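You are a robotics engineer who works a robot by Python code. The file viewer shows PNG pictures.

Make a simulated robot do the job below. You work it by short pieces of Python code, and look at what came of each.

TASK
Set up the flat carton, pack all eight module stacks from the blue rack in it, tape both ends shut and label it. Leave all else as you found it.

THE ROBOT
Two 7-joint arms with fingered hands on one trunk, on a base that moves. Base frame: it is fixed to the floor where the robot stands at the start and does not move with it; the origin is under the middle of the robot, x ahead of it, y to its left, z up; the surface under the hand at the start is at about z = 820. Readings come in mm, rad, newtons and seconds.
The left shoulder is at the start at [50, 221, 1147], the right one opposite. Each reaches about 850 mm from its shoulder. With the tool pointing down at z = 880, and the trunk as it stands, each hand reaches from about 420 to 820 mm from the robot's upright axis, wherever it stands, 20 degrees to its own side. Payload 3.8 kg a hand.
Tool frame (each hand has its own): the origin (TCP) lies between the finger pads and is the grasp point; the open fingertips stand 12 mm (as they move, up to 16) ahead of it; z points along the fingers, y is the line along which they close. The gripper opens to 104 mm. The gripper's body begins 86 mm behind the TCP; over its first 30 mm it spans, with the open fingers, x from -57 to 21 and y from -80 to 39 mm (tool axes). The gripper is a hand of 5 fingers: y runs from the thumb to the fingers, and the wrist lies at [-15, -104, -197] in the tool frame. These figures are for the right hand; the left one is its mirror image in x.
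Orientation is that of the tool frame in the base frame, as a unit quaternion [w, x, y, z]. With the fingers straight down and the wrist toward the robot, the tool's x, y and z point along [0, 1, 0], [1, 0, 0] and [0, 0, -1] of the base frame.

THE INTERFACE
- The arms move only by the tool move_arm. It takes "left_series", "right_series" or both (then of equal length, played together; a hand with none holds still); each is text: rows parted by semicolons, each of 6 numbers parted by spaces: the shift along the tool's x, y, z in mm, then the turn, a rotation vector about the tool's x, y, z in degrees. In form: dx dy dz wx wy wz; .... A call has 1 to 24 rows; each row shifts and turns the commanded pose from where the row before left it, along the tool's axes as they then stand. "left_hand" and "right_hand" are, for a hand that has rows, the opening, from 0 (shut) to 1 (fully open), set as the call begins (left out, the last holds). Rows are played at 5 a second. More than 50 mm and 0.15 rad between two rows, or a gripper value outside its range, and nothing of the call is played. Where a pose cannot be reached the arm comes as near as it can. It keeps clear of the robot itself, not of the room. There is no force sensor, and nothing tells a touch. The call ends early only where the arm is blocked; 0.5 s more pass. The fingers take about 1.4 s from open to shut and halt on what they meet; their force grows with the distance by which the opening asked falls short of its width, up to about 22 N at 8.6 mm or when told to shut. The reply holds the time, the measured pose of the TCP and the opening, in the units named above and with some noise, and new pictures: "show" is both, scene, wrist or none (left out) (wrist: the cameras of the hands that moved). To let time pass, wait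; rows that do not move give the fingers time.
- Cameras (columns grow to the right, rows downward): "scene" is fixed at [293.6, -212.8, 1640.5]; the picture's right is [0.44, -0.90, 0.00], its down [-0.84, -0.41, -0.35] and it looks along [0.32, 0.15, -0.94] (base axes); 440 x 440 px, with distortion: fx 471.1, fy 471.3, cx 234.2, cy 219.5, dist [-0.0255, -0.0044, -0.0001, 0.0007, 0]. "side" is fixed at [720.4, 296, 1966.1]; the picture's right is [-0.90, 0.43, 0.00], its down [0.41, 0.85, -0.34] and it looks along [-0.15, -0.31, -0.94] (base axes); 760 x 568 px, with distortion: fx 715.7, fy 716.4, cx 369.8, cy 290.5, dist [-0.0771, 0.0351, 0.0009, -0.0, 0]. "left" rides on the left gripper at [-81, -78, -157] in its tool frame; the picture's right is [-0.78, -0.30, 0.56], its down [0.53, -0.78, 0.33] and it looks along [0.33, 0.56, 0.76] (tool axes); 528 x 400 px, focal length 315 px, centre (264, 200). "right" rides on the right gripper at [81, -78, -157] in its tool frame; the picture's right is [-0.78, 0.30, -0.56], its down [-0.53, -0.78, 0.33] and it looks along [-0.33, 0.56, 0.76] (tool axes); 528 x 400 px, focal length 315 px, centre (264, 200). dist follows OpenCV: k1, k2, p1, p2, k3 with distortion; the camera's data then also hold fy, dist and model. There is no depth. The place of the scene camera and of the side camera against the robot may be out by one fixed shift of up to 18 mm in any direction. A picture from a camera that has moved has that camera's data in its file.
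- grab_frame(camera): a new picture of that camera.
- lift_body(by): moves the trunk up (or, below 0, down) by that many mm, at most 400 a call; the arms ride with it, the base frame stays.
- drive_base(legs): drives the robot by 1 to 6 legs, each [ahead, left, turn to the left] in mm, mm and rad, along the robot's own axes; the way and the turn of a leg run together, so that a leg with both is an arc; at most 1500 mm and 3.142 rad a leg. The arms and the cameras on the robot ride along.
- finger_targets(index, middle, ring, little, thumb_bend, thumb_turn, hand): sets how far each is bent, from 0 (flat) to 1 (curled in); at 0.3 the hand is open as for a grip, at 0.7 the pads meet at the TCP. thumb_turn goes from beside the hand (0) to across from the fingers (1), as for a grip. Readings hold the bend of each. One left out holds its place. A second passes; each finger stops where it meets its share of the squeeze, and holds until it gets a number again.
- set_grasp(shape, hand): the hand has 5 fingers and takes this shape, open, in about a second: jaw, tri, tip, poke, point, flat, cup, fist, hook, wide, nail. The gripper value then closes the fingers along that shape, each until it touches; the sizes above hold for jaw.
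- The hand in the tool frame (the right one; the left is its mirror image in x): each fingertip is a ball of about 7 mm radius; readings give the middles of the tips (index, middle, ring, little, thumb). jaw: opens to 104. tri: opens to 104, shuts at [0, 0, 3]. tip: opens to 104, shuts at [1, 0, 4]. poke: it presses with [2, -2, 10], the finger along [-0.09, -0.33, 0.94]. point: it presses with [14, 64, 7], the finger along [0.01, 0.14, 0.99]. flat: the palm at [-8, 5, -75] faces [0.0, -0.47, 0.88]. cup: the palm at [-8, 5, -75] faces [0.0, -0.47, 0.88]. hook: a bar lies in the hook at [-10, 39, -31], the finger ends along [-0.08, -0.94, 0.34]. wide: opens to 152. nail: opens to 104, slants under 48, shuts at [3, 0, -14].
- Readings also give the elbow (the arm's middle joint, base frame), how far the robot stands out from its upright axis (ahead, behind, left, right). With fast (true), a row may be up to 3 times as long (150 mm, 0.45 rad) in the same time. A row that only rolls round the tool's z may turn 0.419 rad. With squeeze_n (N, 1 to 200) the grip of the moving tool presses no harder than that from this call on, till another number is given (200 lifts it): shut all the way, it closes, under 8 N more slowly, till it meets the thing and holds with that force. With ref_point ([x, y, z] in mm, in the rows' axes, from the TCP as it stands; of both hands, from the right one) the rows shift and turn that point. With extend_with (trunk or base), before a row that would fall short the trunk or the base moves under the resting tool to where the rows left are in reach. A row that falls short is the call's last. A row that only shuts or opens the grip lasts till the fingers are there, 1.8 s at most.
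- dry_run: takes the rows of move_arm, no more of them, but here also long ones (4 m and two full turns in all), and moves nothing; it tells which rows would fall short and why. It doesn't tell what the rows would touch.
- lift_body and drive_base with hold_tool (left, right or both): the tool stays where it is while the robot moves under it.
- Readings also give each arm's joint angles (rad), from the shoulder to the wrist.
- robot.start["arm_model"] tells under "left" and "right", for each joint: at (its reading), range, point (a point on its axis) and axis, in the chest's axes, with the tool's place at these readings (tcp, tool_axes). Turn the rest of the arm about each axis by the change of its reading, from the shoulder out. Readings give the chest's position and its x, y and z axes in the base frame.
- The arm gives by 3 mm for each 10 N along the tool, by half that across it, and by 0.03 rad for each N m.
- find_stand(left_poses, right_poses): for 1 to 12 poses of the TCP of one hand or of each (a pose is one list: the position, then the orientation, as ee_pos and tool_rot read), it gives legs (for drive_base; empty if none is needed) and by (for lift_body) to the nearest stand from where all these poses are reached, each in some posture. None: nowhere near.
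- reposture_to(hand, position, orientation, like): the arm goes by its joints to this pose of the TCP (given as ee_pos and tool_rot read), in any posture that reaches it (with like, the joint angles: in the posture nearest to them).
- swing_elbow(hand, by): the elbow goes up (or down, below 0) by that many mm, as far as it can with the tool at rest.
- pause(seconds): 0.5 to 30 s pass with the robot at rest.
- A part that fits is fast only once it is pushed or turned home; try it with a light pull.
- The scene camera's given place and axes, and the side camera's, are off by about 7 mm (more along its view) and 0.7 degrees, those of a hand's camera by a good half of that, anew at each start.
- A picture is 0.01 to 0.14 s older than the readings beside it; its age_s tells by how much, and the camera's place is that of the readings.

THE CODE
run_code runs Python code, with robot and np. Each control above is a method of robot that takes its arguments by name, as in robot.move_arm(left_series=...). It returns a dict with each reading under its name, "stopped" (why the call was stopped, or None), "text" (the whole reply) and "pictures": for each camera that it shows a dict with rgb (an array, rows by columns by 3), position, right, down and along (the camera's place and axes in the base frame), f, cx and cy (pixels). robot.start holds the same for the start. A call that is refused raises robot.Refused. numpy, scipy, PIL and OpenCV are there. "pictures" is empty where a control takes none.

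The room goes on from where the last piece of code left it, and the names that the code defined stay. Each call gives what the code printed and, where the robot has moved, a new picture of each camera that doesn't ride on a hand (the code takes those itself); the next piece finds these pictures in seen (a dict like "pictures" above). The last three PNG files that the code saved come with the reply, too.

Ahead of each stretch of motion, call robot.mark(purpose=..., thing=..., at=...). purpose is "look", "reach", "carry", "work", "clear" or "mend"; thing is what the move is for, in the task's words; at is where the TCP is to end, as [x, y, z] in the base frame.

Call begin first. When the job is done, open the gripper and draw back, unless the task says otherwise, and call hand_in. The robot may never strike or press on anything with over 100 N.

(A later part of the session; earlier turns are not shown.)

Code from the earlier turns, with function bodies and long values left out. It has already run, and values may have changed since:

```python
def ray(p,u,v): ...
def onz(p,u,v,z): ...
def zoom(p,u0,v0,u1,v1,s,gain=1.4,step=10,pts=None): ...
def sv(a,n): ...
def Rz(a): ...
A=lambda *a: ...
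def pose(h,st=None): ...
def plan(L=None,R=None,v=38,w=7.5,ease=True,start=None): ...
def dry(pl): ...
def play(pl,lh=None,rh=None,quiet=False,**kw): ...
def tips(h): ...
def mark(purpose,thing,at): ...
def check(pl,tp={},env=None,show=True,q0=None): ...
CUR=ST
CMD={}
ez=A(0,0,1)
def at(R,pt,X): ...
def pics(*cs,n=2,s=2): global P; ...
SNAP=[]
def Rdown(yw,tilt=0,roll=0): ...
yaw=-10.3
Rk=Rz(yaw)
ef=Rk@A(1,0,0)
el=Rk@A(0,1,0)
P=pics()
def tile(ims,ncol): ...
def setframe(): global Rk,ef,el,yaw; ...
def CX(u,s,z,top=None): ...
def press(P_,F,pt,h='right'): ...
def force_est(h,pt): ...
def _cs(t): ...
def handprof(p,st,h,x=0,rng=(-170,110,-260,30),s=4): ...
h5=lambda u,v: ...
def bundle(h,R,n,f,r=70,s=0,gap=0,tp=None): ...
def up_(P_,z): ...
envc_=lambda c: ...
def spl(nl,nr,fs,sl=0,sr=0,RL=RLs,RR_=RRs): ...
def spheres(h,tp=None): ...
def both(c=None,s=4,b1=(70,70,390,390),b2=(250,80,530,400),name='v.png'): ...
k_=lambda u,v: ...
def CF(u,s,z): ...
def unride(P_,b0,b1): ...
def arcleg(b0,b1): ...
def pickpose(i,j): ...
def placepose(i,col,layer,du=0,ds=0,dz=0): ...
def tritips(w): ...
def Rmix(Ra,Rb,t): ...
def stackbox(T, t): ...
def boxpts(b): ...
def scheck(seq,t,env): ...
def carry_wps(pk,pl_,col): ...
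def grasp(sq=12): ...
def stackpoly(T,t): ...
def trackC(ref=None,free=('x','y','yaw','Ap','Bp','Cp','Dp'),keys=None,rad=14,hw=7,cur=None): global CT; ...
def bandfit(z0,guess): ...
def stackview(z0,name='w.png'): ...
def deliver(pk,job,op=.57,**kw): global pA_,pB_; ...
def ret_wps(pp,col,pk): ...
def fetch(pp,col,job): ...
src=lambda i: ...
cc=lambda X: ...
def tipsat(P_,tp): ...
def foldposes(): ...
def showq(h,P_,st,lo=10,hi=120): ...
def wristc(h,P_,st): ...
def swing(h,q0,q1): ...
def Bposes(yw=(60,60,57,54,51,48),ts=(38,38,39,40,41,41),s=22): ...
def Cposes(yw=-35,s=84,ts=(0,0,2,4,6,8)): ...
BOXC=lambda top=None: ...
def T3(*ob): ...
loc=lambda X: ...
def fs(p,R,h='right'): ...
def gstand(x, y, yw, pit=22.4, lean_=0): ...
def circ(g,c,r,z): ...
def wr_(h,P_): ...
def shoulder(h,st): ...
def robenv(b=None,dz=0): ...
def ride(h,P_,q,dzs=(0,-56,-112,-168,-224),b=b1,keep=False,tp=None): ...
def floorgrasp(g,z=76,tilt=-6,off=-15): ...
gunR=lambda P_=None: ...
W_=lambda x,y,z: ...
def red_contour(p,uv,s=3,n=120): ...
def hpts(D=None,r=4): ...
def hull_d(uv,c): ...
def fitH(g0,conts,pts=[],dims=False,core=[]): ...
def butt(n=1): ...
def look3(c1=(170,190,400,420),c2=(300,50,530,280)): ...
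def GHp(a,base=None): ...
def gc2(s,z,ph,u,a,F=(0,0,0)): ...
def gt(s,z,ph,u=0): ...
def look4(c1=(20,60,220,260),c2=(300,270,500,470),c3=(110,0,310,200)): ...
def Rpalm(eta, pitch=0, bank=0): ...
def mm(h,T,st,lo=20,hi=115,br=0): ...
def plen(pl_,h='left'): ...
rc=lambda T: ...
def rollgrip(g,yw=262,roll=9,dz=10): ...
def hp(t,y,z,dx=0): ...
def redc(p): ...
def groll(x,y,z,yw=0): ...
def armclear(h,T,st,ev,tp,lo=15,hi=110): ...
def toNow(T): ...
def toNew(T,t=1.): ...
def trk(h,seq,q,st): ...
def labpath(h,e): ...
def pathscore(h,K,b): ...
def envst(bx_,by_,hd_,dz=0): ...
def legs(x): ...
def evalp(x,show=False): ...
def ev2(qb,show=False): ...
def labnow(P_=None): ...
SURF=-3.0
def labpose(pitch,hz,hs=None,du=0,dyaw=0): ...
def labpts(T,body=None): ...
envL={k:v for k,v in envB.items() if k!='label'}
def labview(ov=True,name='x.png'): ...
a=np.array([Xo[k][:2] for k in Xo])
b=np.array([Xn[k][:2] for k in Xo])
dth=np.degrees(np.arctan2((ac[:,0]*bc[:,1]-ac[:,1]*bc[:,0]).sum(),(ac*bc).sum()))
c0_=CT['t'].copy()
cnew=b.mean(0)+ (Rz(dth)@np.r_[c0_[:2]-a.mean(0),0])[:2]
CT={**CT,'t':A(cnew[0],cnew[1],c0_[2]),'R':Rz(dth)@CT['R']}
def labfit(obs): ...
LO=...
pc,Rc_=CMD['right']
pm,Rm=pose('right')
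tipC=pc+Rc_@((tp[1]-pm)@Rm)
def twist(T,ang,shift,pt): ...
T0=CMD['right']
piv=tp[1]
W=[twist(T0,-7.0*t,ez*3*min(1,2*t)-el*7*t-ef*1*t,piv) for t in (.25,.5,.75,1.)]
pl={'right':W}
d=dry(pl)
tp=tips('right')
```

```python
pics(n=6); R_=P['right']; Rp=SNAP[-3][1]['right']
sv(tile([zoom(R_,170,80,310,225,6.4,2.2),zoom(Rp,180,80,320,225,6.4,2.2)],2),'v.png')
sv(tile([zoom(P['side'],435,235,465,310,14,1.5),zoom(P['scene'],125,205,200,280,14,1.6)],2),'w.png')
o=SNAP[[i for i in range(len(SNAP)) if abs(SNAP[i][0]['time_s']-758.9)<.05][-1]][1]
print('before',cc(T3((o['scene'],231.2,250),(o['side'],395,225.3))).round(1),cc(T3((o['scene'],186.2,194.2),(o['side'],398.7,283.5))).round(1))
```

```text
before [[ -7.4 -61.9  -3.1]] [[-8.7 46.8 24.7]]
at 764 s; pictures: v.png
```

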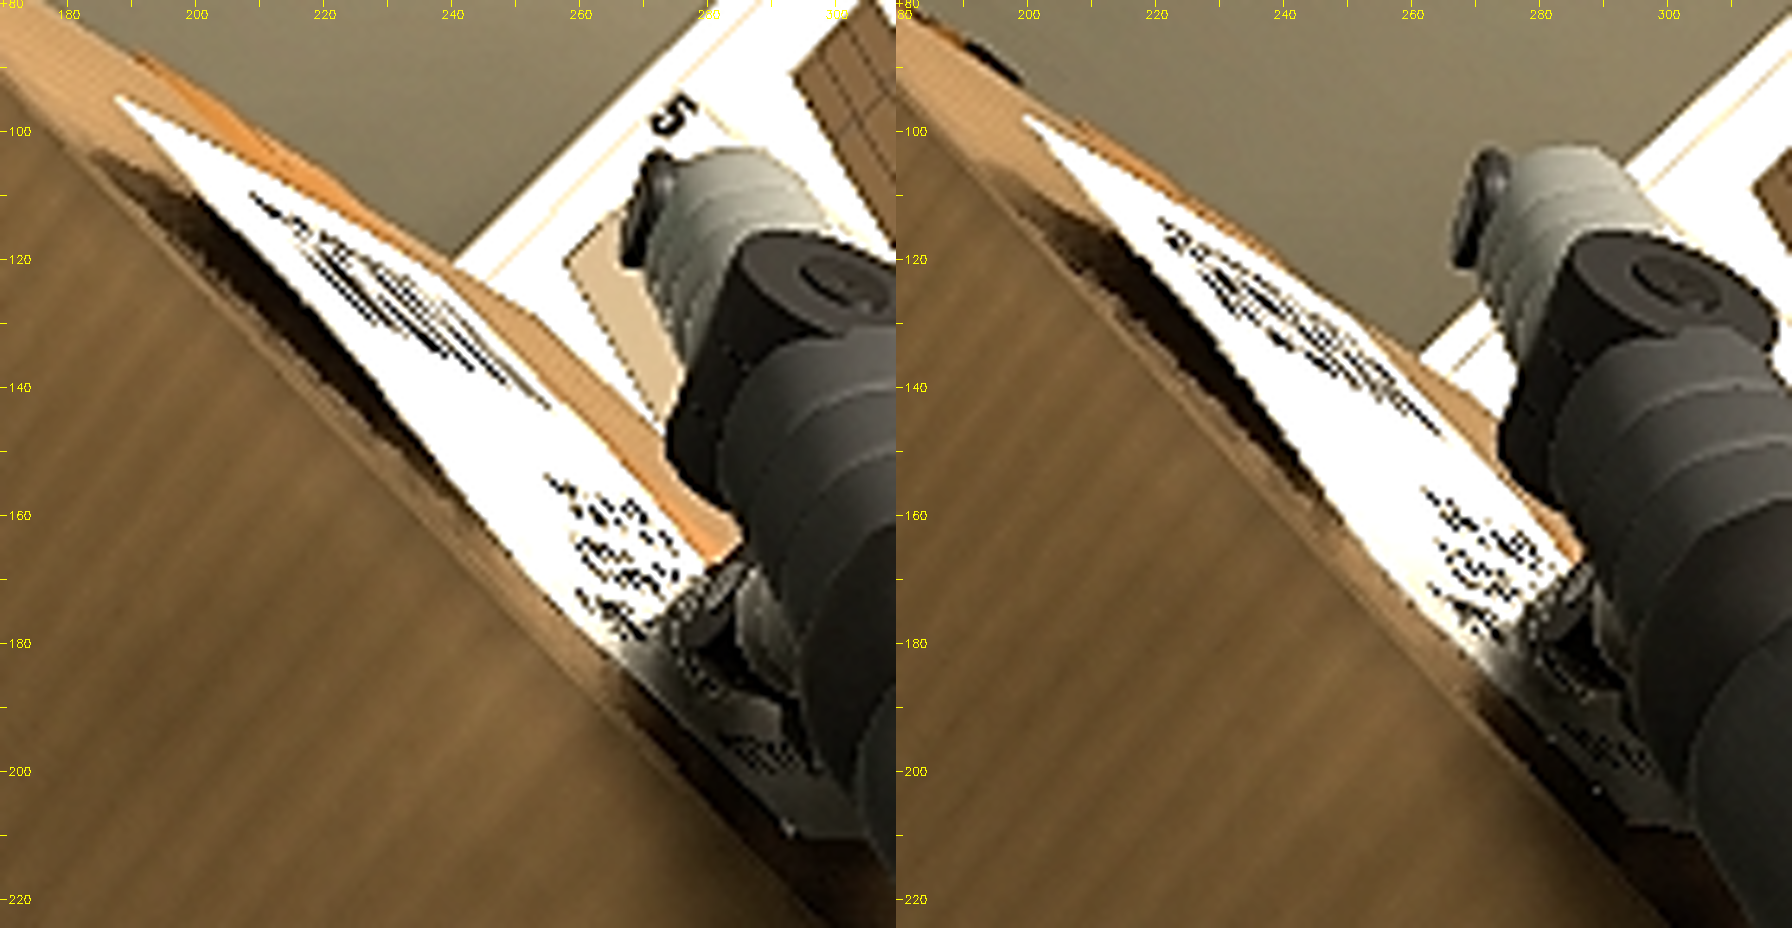

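View /workdir/runs/start0/w.png

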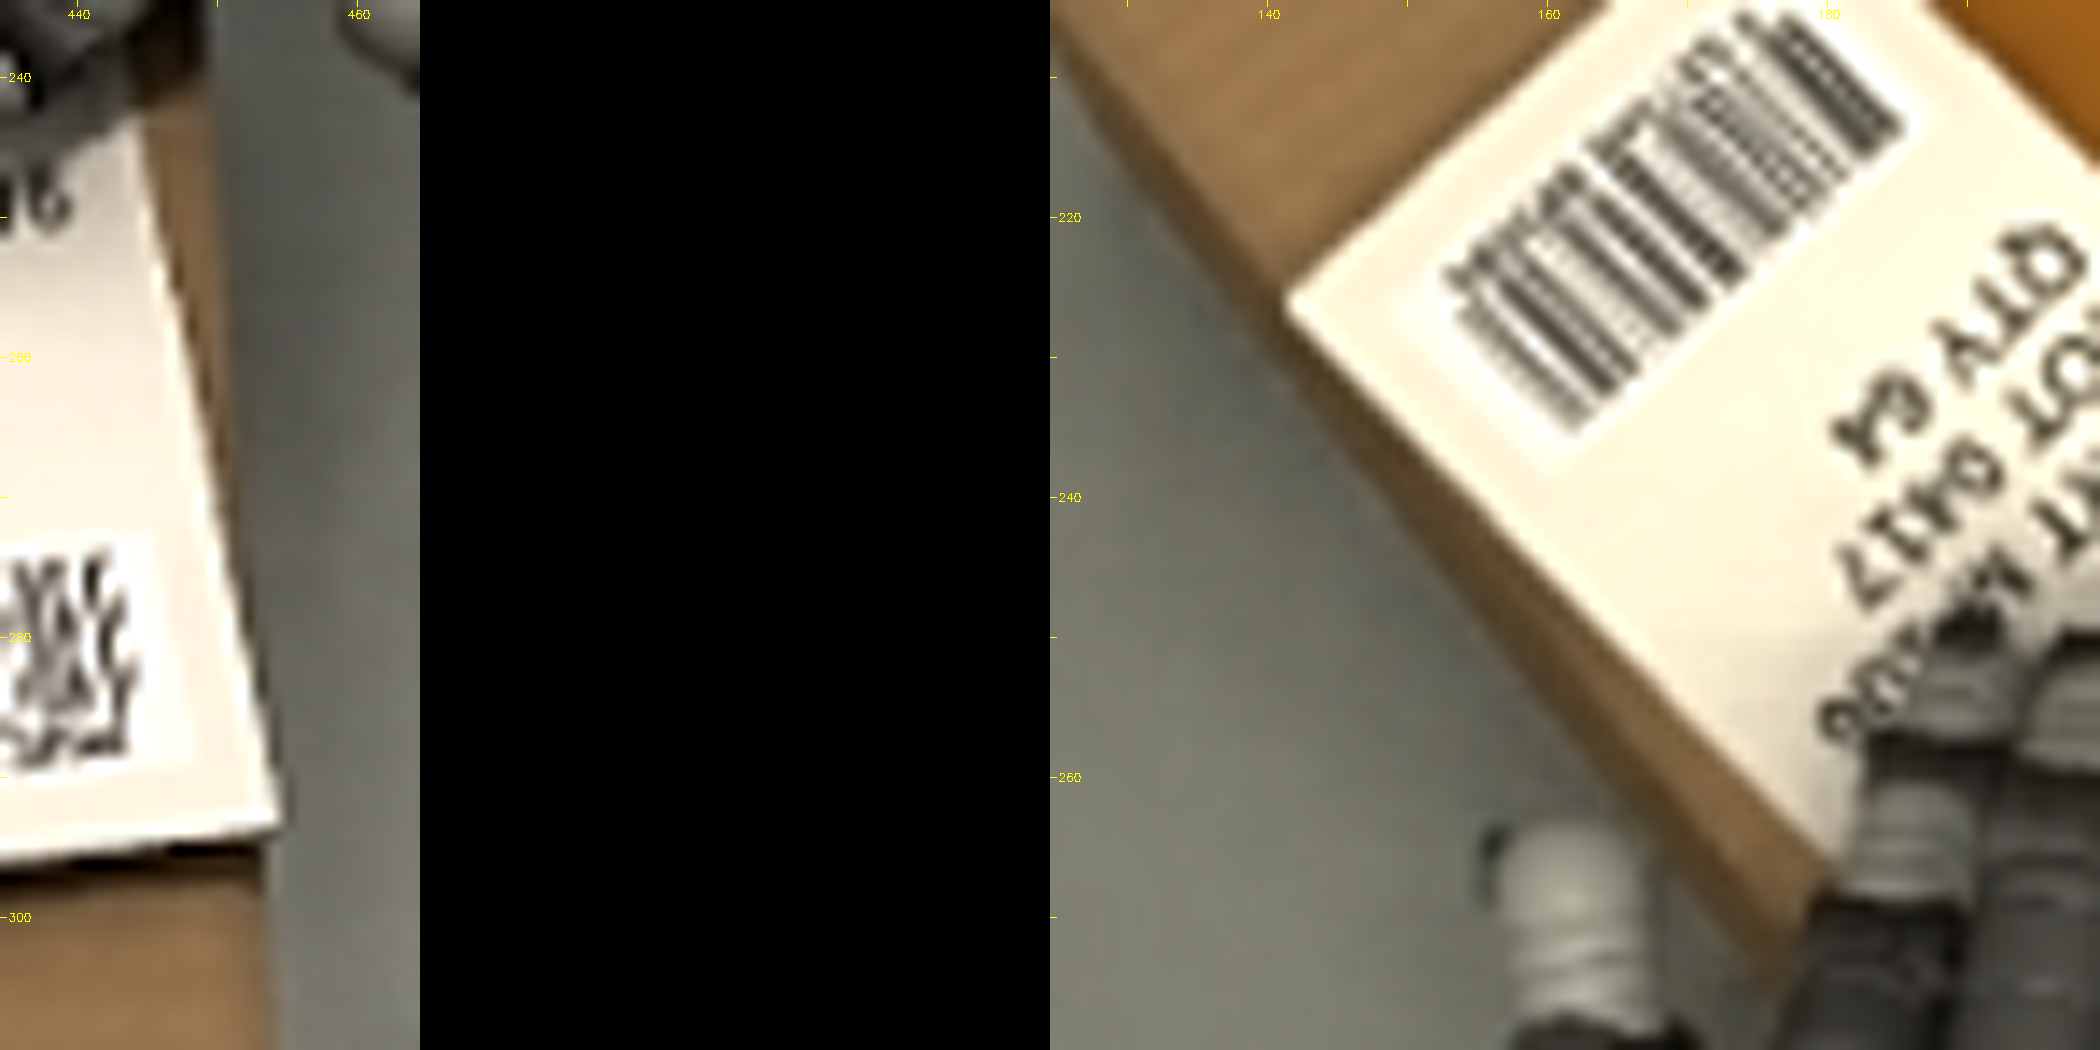

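```python
tn=CX(*LO['tab_near']); dl=CX(*LO['end_far'])-CX(*LO['tab_far']); dl[2]=0; dl/=np.linalg.norm(dl); nn=np.cross(dl,ez)
def onplane(p,u,v,X0,n): r=ray(p,u,v); return p['position']+r*((X0-p['position'])@n)/(r@n)
print('label near edge')
for u,v in ((187.3,94.2),(200,110),(212,123.5),(226,138),(240,156),(252,168.5),(265,181.5),(280,197),(293.5,210)):
    X=onplane(R_,u,v,tn,nn); print((u,v),cc(X).round(1),round((X-tn)@dl,1))
print('carton edge')
for u,v in ((180,102),(200,123.5),(220,144),(240,165),(262,188),(290,217)):
    print(cc(onplane(R_,u,v,CX(-91,0,0),ef)).round(1))
for u,v in ((455.4,338),(454.2,315),(453.3,300),(451,262),(449.5,245)): print('side',cc(onz(P['side'],u,v,926-4.5)).round(1))
```

```text
label near edge
(187.3, 94.2) [[-94.1  55.7   6.1]] 1.8
(200, 110) [[-92.3  39.3   4.3]] 18.3
(212, 123.5) [[-90.8  25.1   3.4]] 32.6
(226, 138) [[-89.1   9.7   2.9]] 48.0
(240, 156) [[-87.3  -6.5   0.8]] 64.3
(252, 168.5) [[-86.  -18.6   0.5]] 76.5
(265, 181.5) [[-84.6 -31.    0.3]] 88.9
(280, 197) [[-83.1 -44.9  -0. ]] 102.9
(293.5, 210) [[-81.8 -56.5   0.1]] 114.6
carton edge
[[-91.   60.6  -2.5]]
[[-91.   33.4  -2.7]]
[[-91.    9.2  -2.4]]
[[-91.  -13.1  -2.4]]
[[-91.  -35.5  -2.3]]
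[[-91.  -61.   -2.1]]
side [[-91.9 125.2  -4.5]]
side [[-92.4  88.9  -4.5]]
side [[-92.5  64.8  -4.5]]
side [[-92.8   2.1  -4.5]]
side [[-92.2 -26.8  -4.5]]
at 764 s; pictures: none, as the robot has not moved
```

```python
RN=Rdown(yaw+45,40); tpR=np.array(CUR['right_fingertips'],float); print(tpR.round(1).tolist())
tpF=np.array(SNAP[[i for i in range(len(SNAP)) if abs(SNAP[i][0]['time_s']-757.2)<.05][-1]][0]['right_fingertips'],float); print(tpF.round(1).tolist())
N0=at(RN,tpF[1],CX(-48,-32,20)); N1=at(RN,tpF[1],CX(-100,22,25)); N2=at(RN,tpF[1],CX(-113,56,9))
print(cc(tpF@N2[1].T+N2[0]).round(1))
pl=plan(R=[N0,N1,N2],v=[14,22,14],w=4); o=check(pl,env=envL); d=dry(pl); print(d,len(pl['right'])); print(np.array(o['right'])[[0,-1]].round(2))
print(cc(tips('left')).round())
```

```text
[[7.0, 62.8, 1.0], [-12.0, 65.7, 3.2], [-24.1, 62.8, -1.6], [-46.9, 55.5, -19.2], [39.9, 56.6, -46.9]]
[[7.0, 62.8, 0.7], [-11.1, 64.3, 2.8], [-28.3, 61.8, -1.3], [-46.9, 55.5, -19.2], [39.9, 56.6, -46.9]]
[[-127.6   67.     9.6]
 [-113.    56.     9. ]
 [-104.1   40.6   10.5]
 [-102.5   15.9   20.2]
 [-175.8   65.3   42.1]]
right 10 rows, ik err 0.3 q [ 0.63  0.34 -0.64  1.67  0.72 -0.52 -0.15] {'carton': (-6, 'tip', 0)}
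hand-hand 51 at row 9
every row is in reach 10
[[ 0.79  0.49 -0.64  1.42  1.28 -0.5  -0.57]
 [ 0.63  0.34 -0.64  1.67  0.72 -0.52 -0.15]]
[[-115.  145.   65.]
 [-129.  135.   66.]
 [-143.  127.   67.]
 [-163.  126.   70.]
 [-111.  130.   89.]]
at 764 s; pictures: scene, side
```

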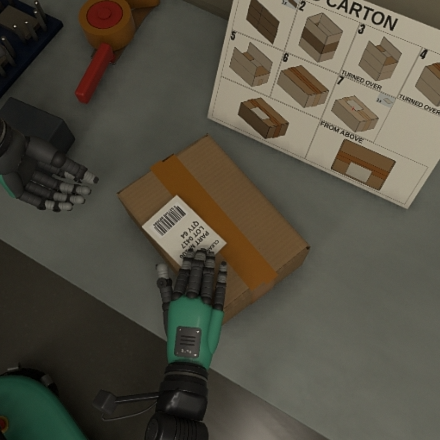

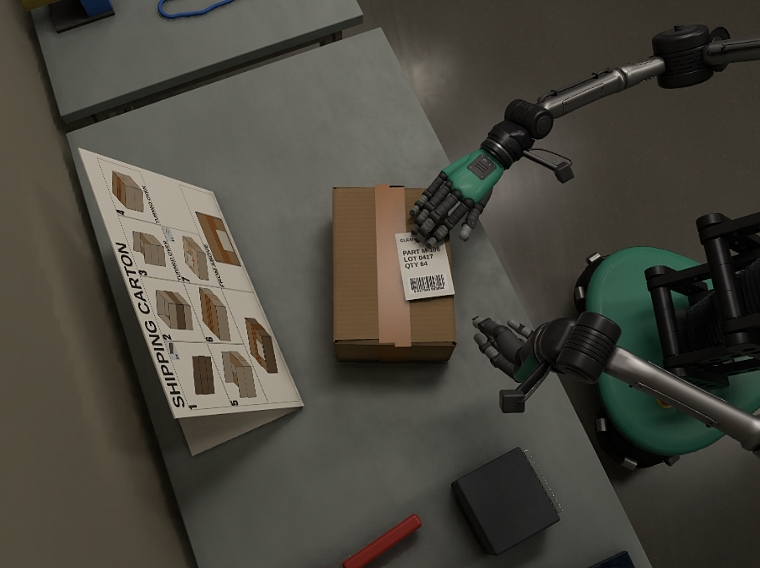

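```python
N1=at(RN,tpF[1],CX(-102,30,25)); N2=at(RN,tpF[1],CX(-114,64,6.5))
pl=plan(R=[N0,N1,N2],v=[14,22,14],w=4); o=check(pl,env=envL); d=dry(pl); assert 'every' in d
mark('mend','label',N2[0]); play(pl); tp=tips('right'); print(cc(tp).round(1).tolist(),force_est('right',tp[1]))
labview(False)
```

```text
right 10 rows, ik err 0.2 q [ 0.63  0.31 -0.65  1.66  0.69 -0.52 -0.14] {'carton': (-5, 'tip', 0)}
hand-hand 46 at row 9
right t=767.4 pos [376.4  45.7 895.5] err [-0.62 -0.1   2.19] rot err [-0.02 -0.03  0.11] w 43.8 bend [0.27, 0.27, 0.28, 0.29, 0.33, 0.17] q [ 0.62  0.31 -0.64  1.68  0.69 -0.53 -0.14]
[[-128.4, 74.3, 8.9], [-114.3, 63.3, 8.8], [-105.7, 50.0, 11.1], [-104.0, 23.7, 19.9], [-177.4, 72.6, 41.4]] (array([-0.01, -0.01,  0.06]), array([-0.08,  0.22,  0.04]))
at 767 s; pictures: scene, side, x.png
```

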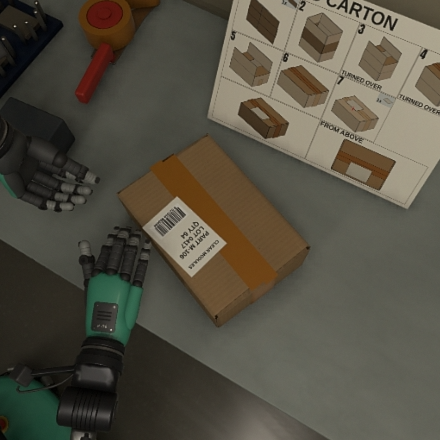

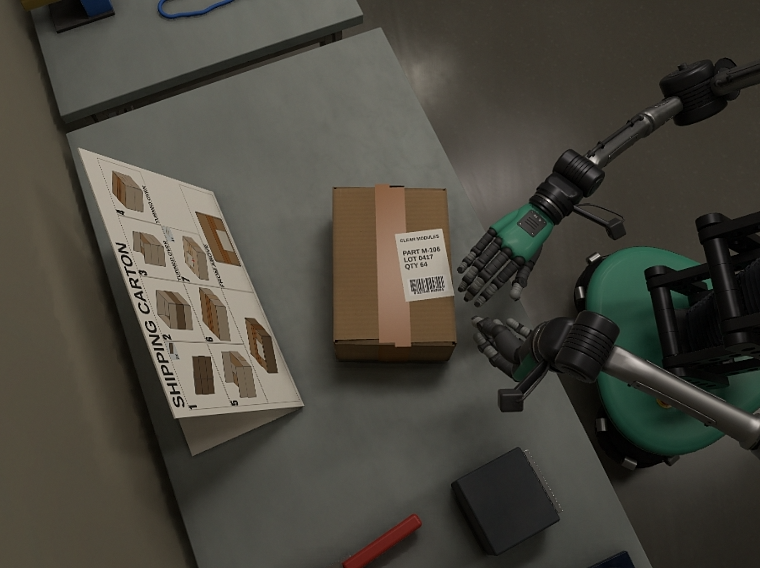

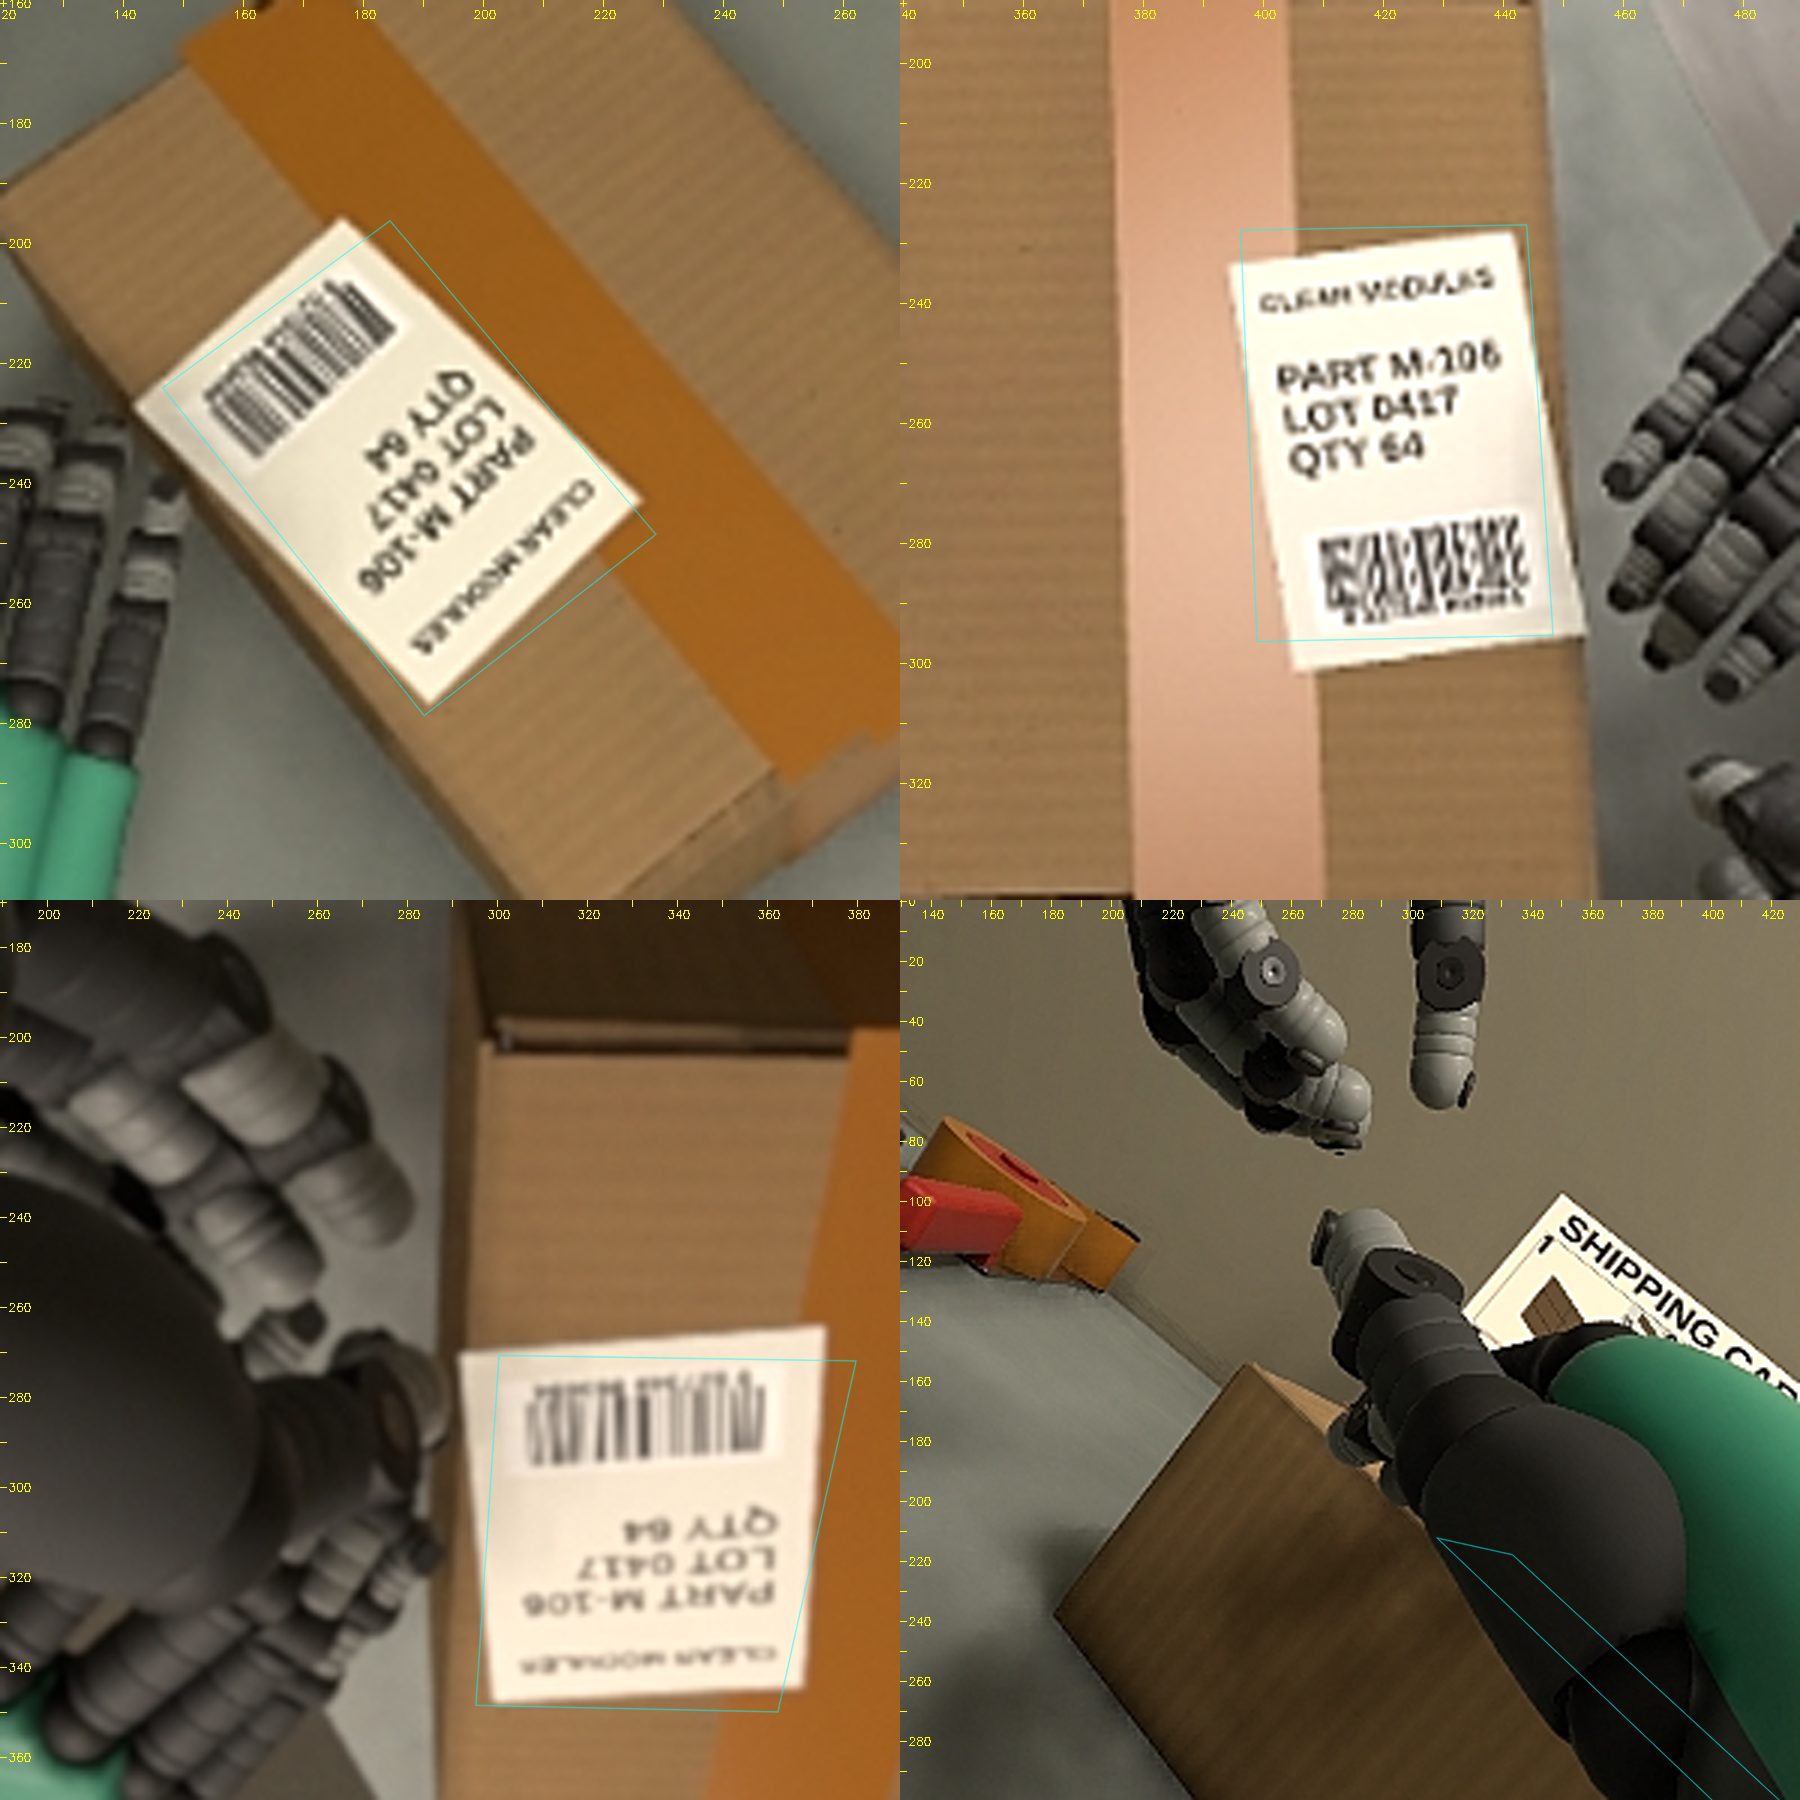

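```python
tpF=np.array(CUR['right_fingertips'],float)
D0=at(RN,tpF[1],CX(-100,58,17)); D1_=at(RN,tpF[1],CX(-64,42,14)); D2=at(RN,tpF[1],CX(-57,39,-2.5))
pl=plan(R=[D0,D1_,D2],v=[14,16,7],w=4); pl['right'].append(pl['right'][-1])
piv=CX(-47,-20,0)
pl['right']+=[twist(D2,-7.5*t,ef*3.5*t,piv) for t in (.2,.4,.6,.8,1.)]
d=dry(pl); assert 'every' in d; print(len(pl['right']),cc(pl['right'][-1][0]+pl['right'][-1][1]@tpF[1]).round(1))
mark('mend','label',pl['right'][-1][0]); play(pl); tp=tips('right'); print(cc(tp).round(1).tolist(),force_est('right',tp[1]),force_est('right',tp[1])[1]@Rk)
labview(False)
```

```text
14 [[-45.7  39.8  -2.5]]
right t=770.7 pos [426.5   1.7 889.9] err [-1.99 -1.02  5.66] rot err [ 0.23 -1.18  0.59] w 44.2 bend [0.28, 0.26, 0.28, 0.29, 0.33, 0.17] q [ 0.7   0.22 -0.59  1.45  0.63 -0.45 -0.15]
[[-60.6, 50.6, 4.3], [-47.3, 38.3, 6.3], [-41.1, 23.7, 6.5], [-42.8, -2.7, 14.9], [-110.0, 54.5, 36.0]] (array([ 0.13, -0.69,  0.34]), array([0.06, 1.32, 2.64])) [-0.5   1.22  2.64]
at 771 s; pictures: scene, side, x.png
```

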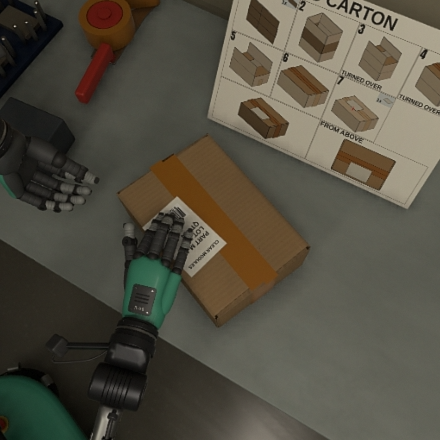

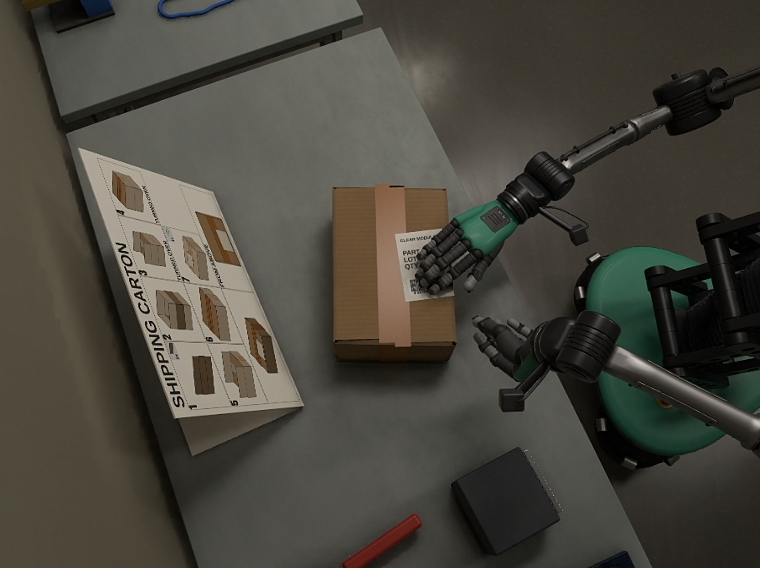

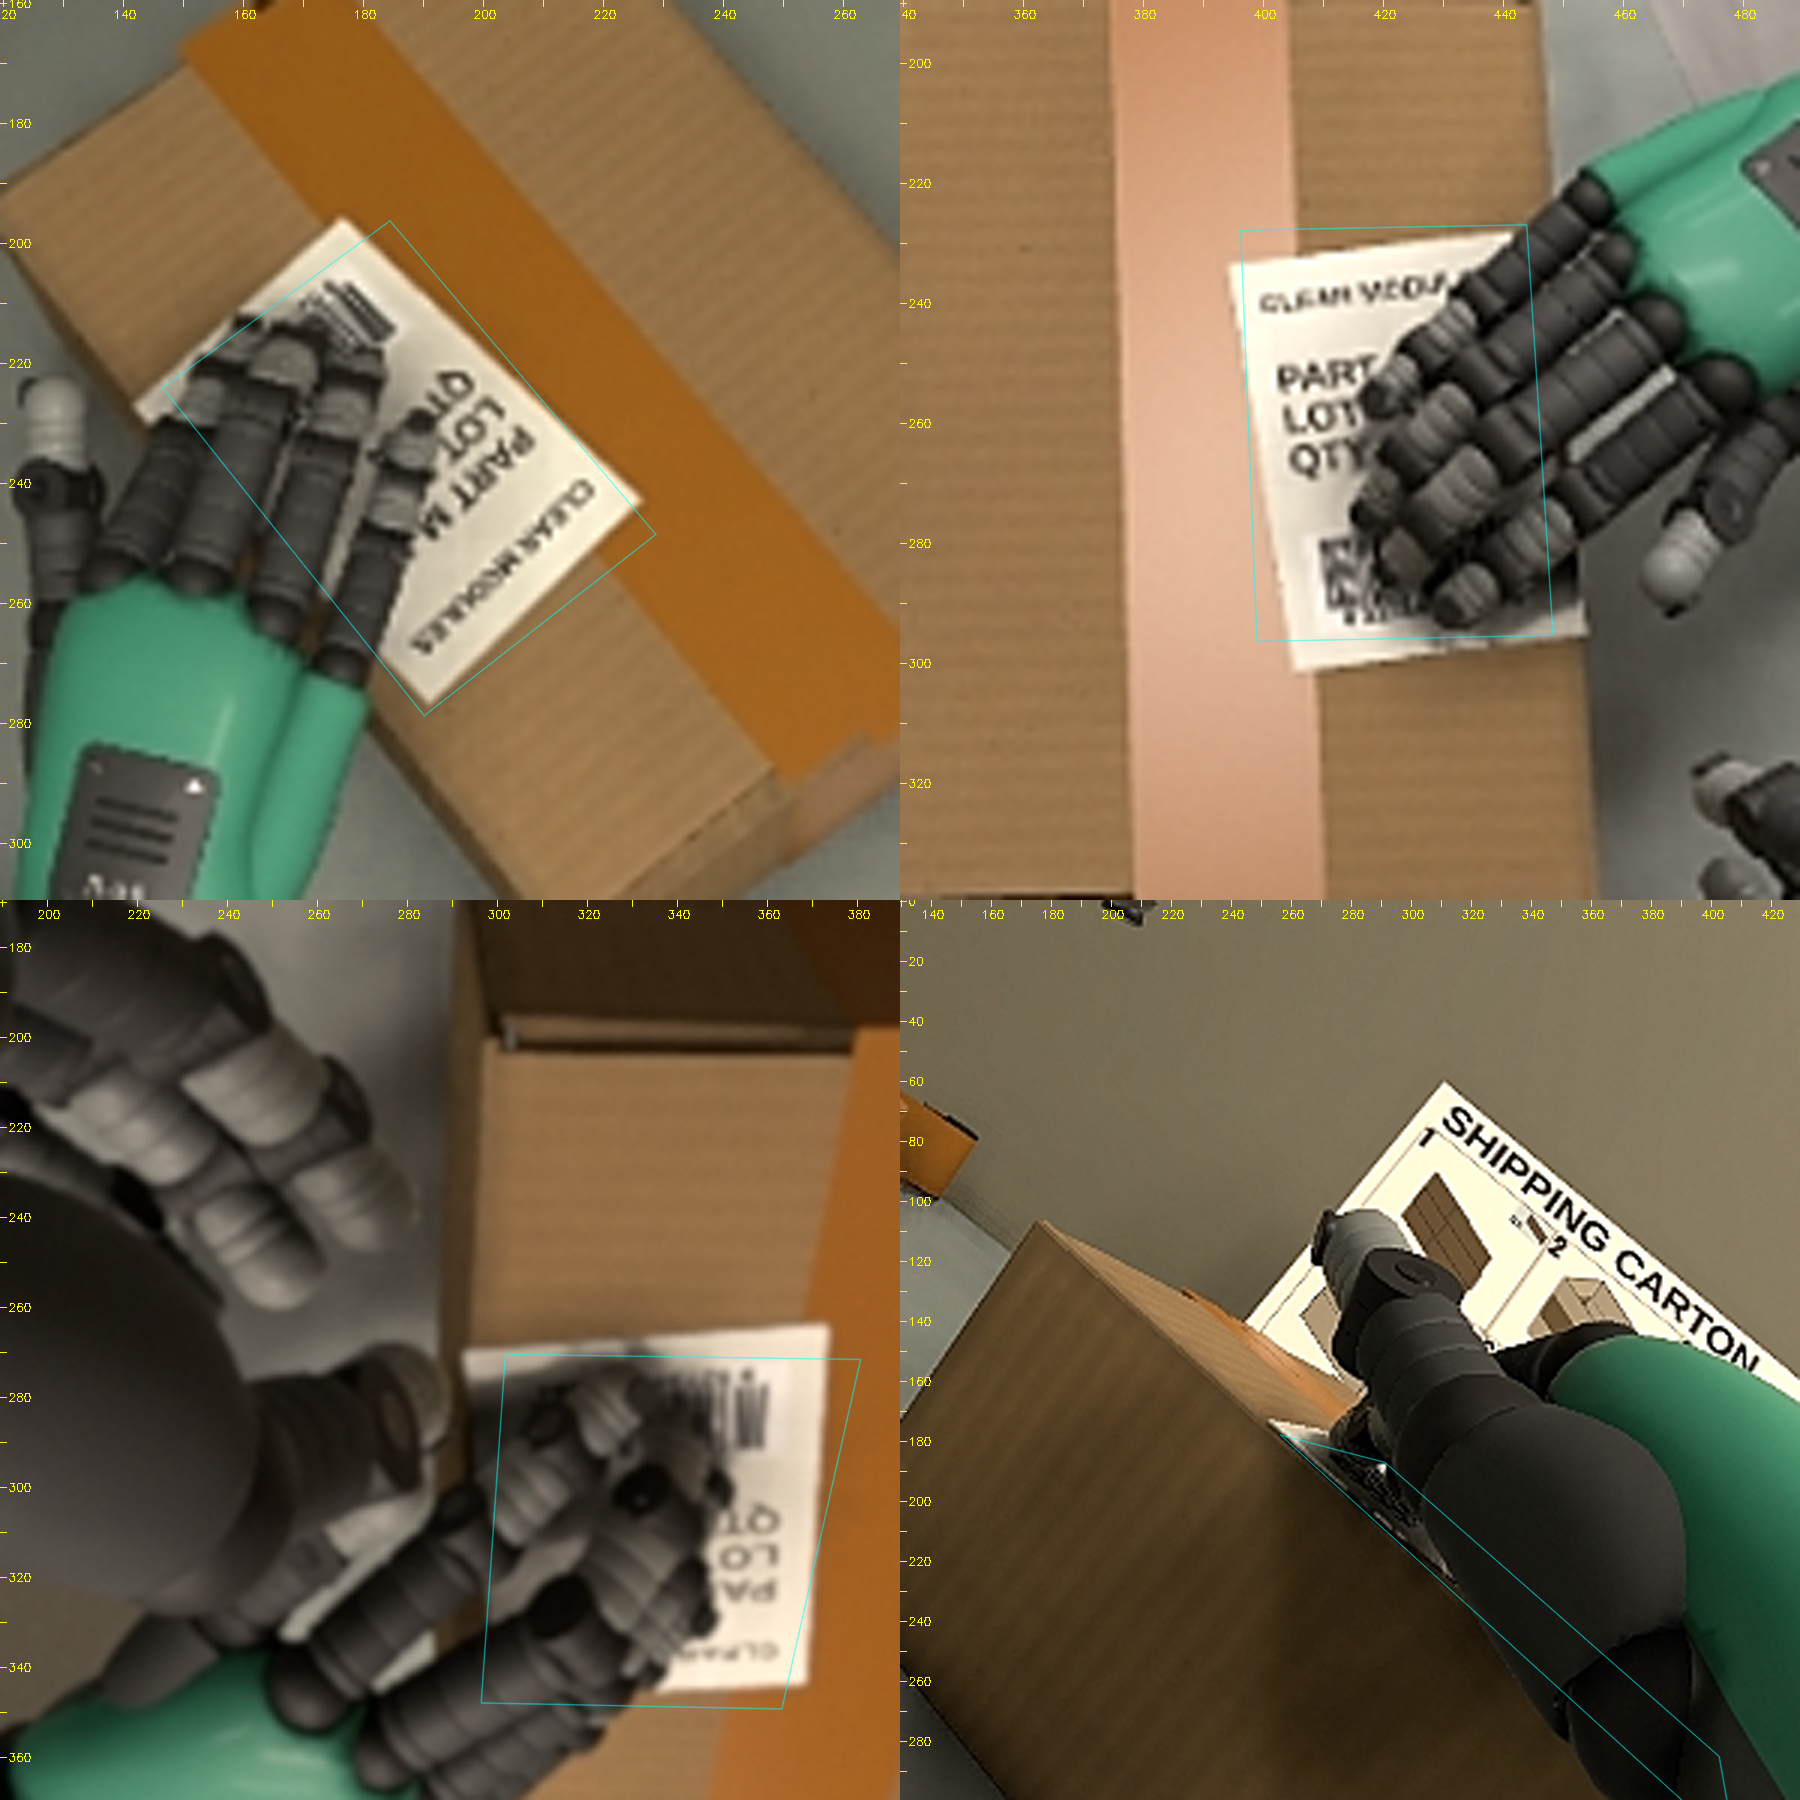

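```python
la=ef*np.cos(np.radians(6.3))+el*np.sin(np.radians(6.3)); lb=np.cross(ez,la); LO0=CX(-81.8,-56.3,0)
def LX(a_,b_,z=0): return LO0+la*a_+lb*b_+ez*(z+0.0125*(b_-25))
RS=Rdown(yaw+38,40)
def lp(a_,b_,N,mu=0.,lift=0.):
    T=at(RS,tpF[1],LX(a_,b_,4.0-2.3-0.2*N+lift))
    return press(T,ez*N+lb*mu*N,LX(a_,b_,-3),'right') if N>0 else T
def stroke(a_,b0,b1,N,mu=.8,n=7): return [lp(a_,b0,N*.6),lp(a_,b0,N,.1),lp(a_,b0-2,N,.6*mu)]+[lp(a_,b0+(b1-b0)*k/n,N,mu) for k in range(1,n+1)]
pl={'right':stroke(45,91,6,6.5)}; d=dry(pl); assert 'every' in d
for w in pl['right'][::3]: print(cc(w[0]+w[1]@tpF[1]).round(1))
mark('work','label',pl['right'][-1][0]); play(pl); tp=tips('right'); print(cc(tp).round(1).tolist(),force_est('right',tp[1])[1]@Rk)
labview(False)
```

```text
[[-48.2  38.2  -6.6]]
[[-42.3  17.4 -13.8]]
[[-38.3 -18.9 -14.2]]
[[-34.3 -55.1 -14.7]]
right t=773.2 pos [398.7 -83.4 889.6] err [ 1.2   4.28 14.84] rot err [-0.03 -2.63  0.5 ] w 42.8 bend [0.26, 0.26, 0.27, 0.29, 0.33, 0.17] q [ 0.7   0.44 -0.57  1.5   0.89 -0.45 -0.26]
[[-48.9, -35.5, 3.6], [-36.2, -49.0, 3.6], [-32.2, -63.0, 4.7], [-32.5, -91.5, 14.5], [-97.8, -31.8, 34.7]] [0.27 1.28 5.57]
at 773 s; pictures: scene, side, x.png
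```

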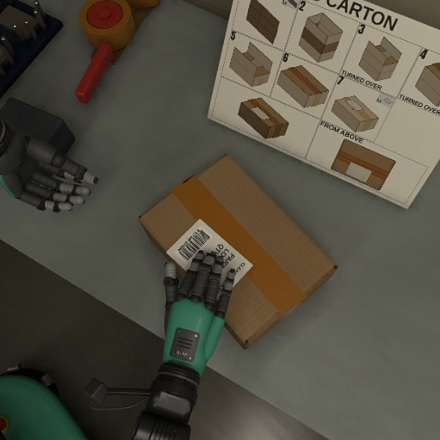

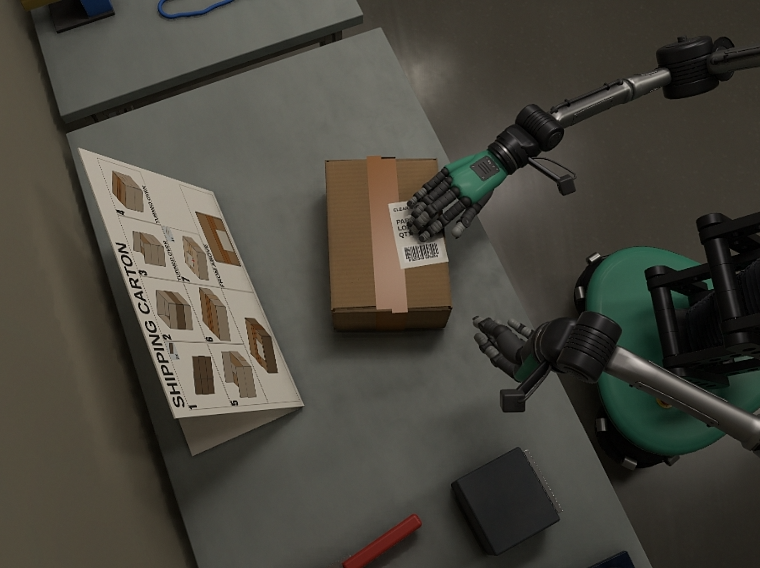

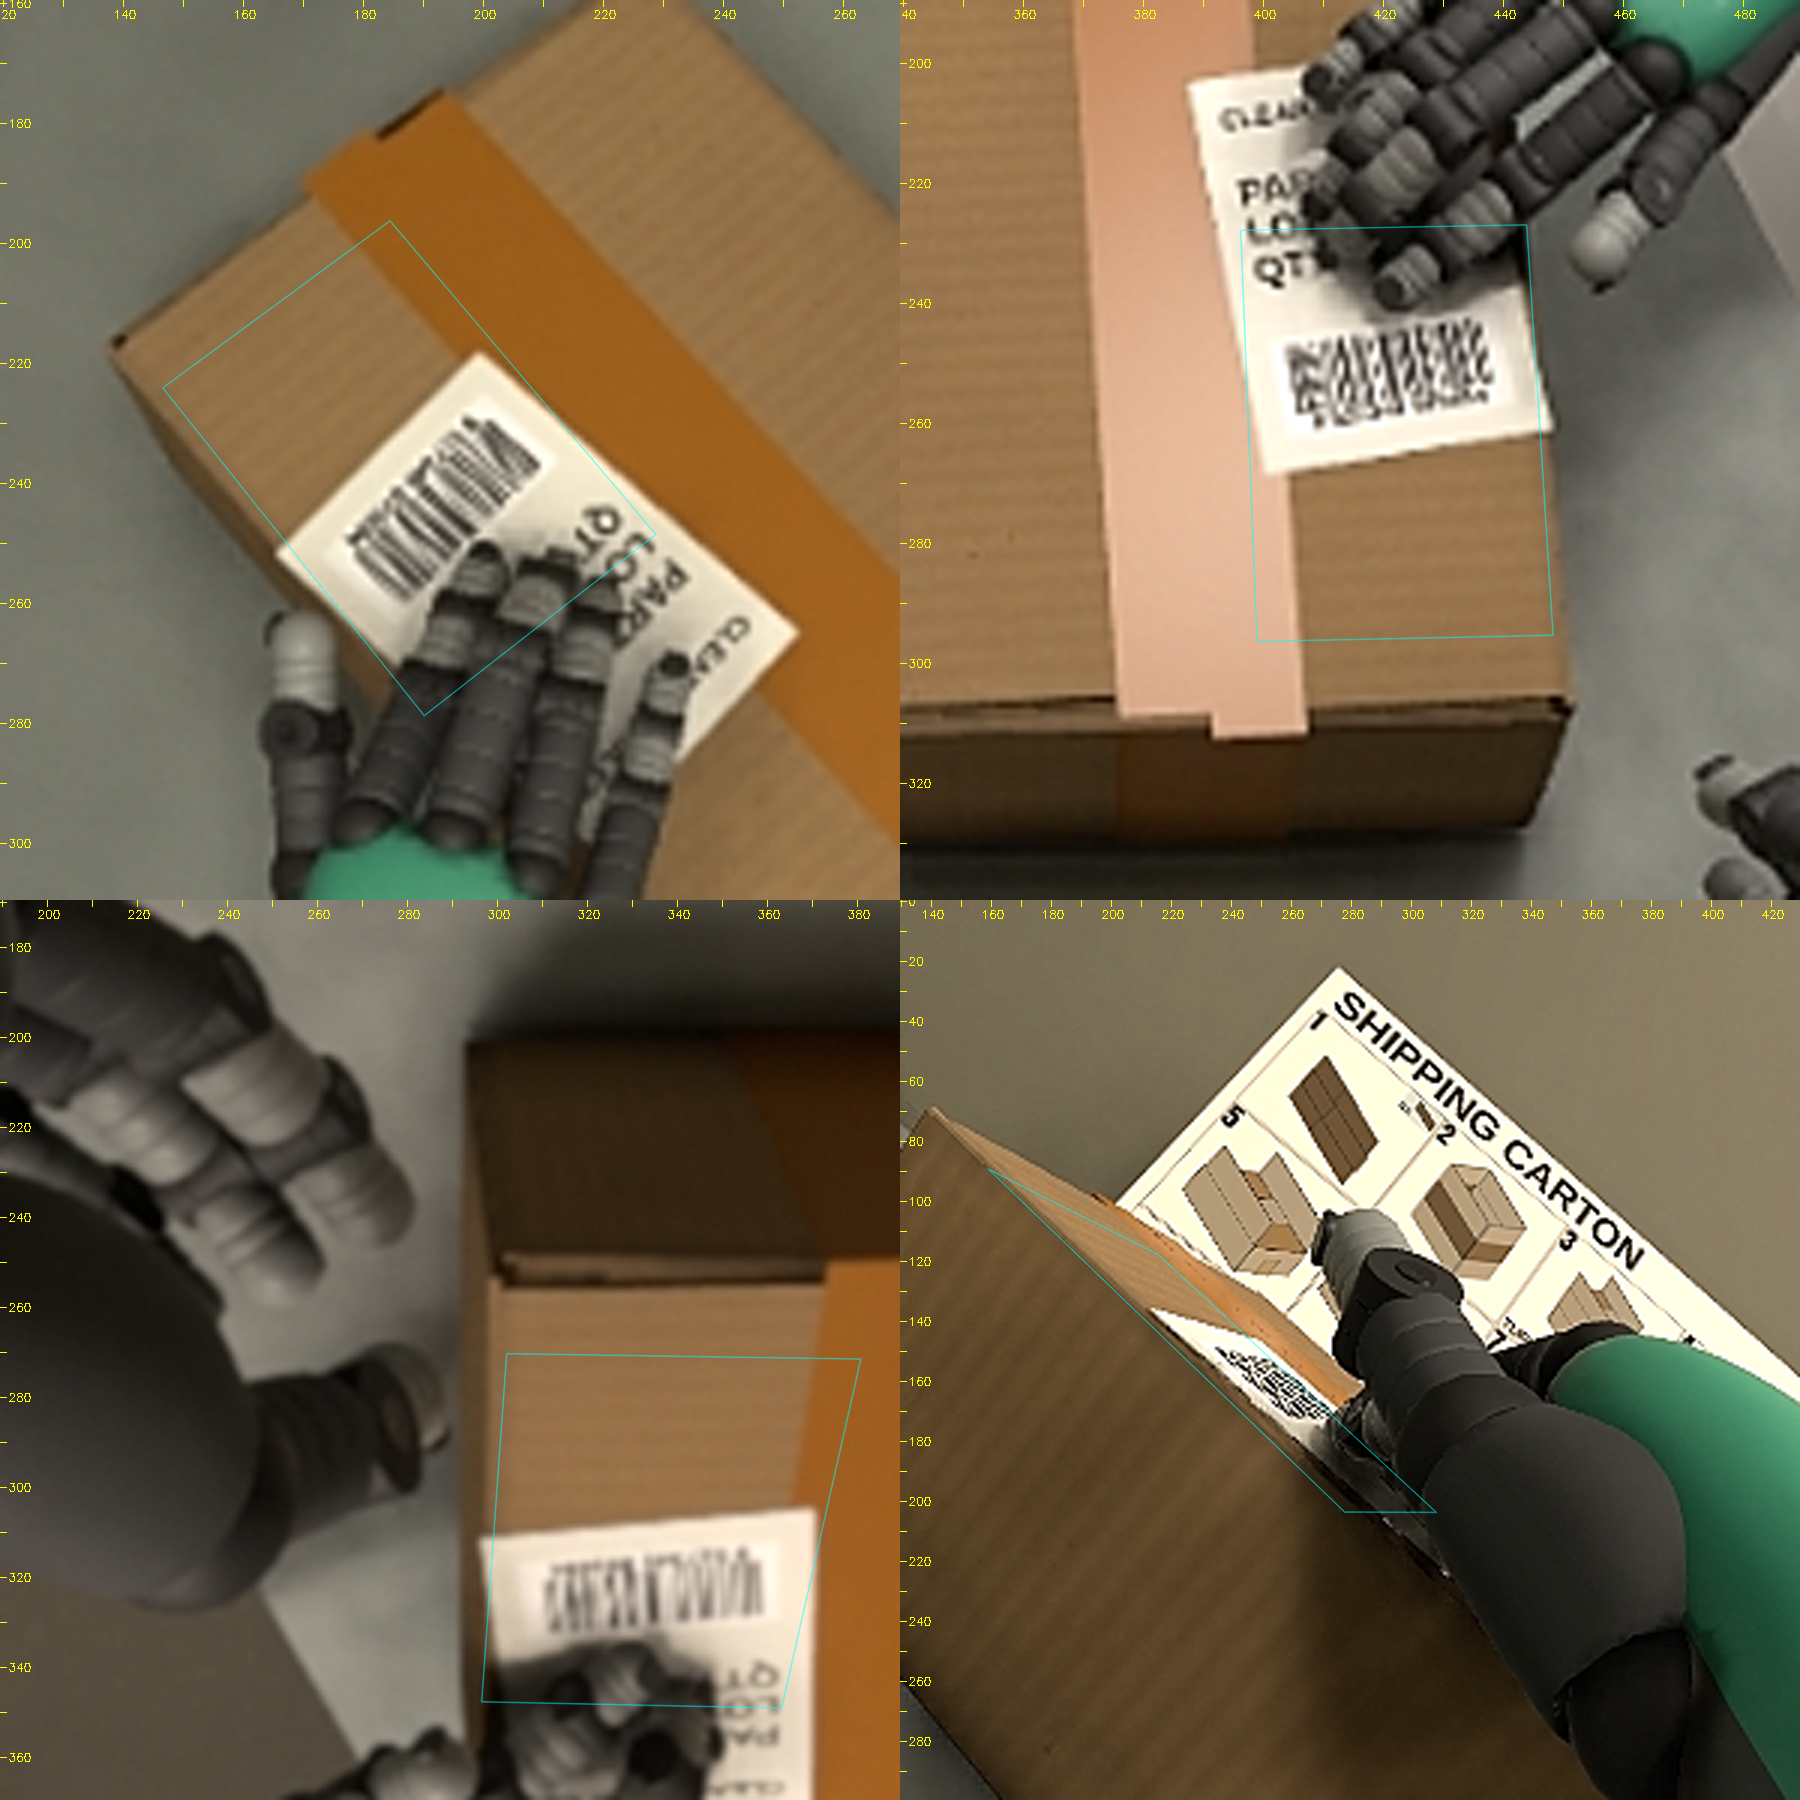

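```python
pics(n=5); S1,D1=P['scene'],P['side']
sv(zoom(S1,130,145,345,360,8,1.5),'v.png'); sv(zoom(D1,315,145,465,340,9,1.5),'w.png')
```

```text
at 773 s; pictures: v.png, w.png
```

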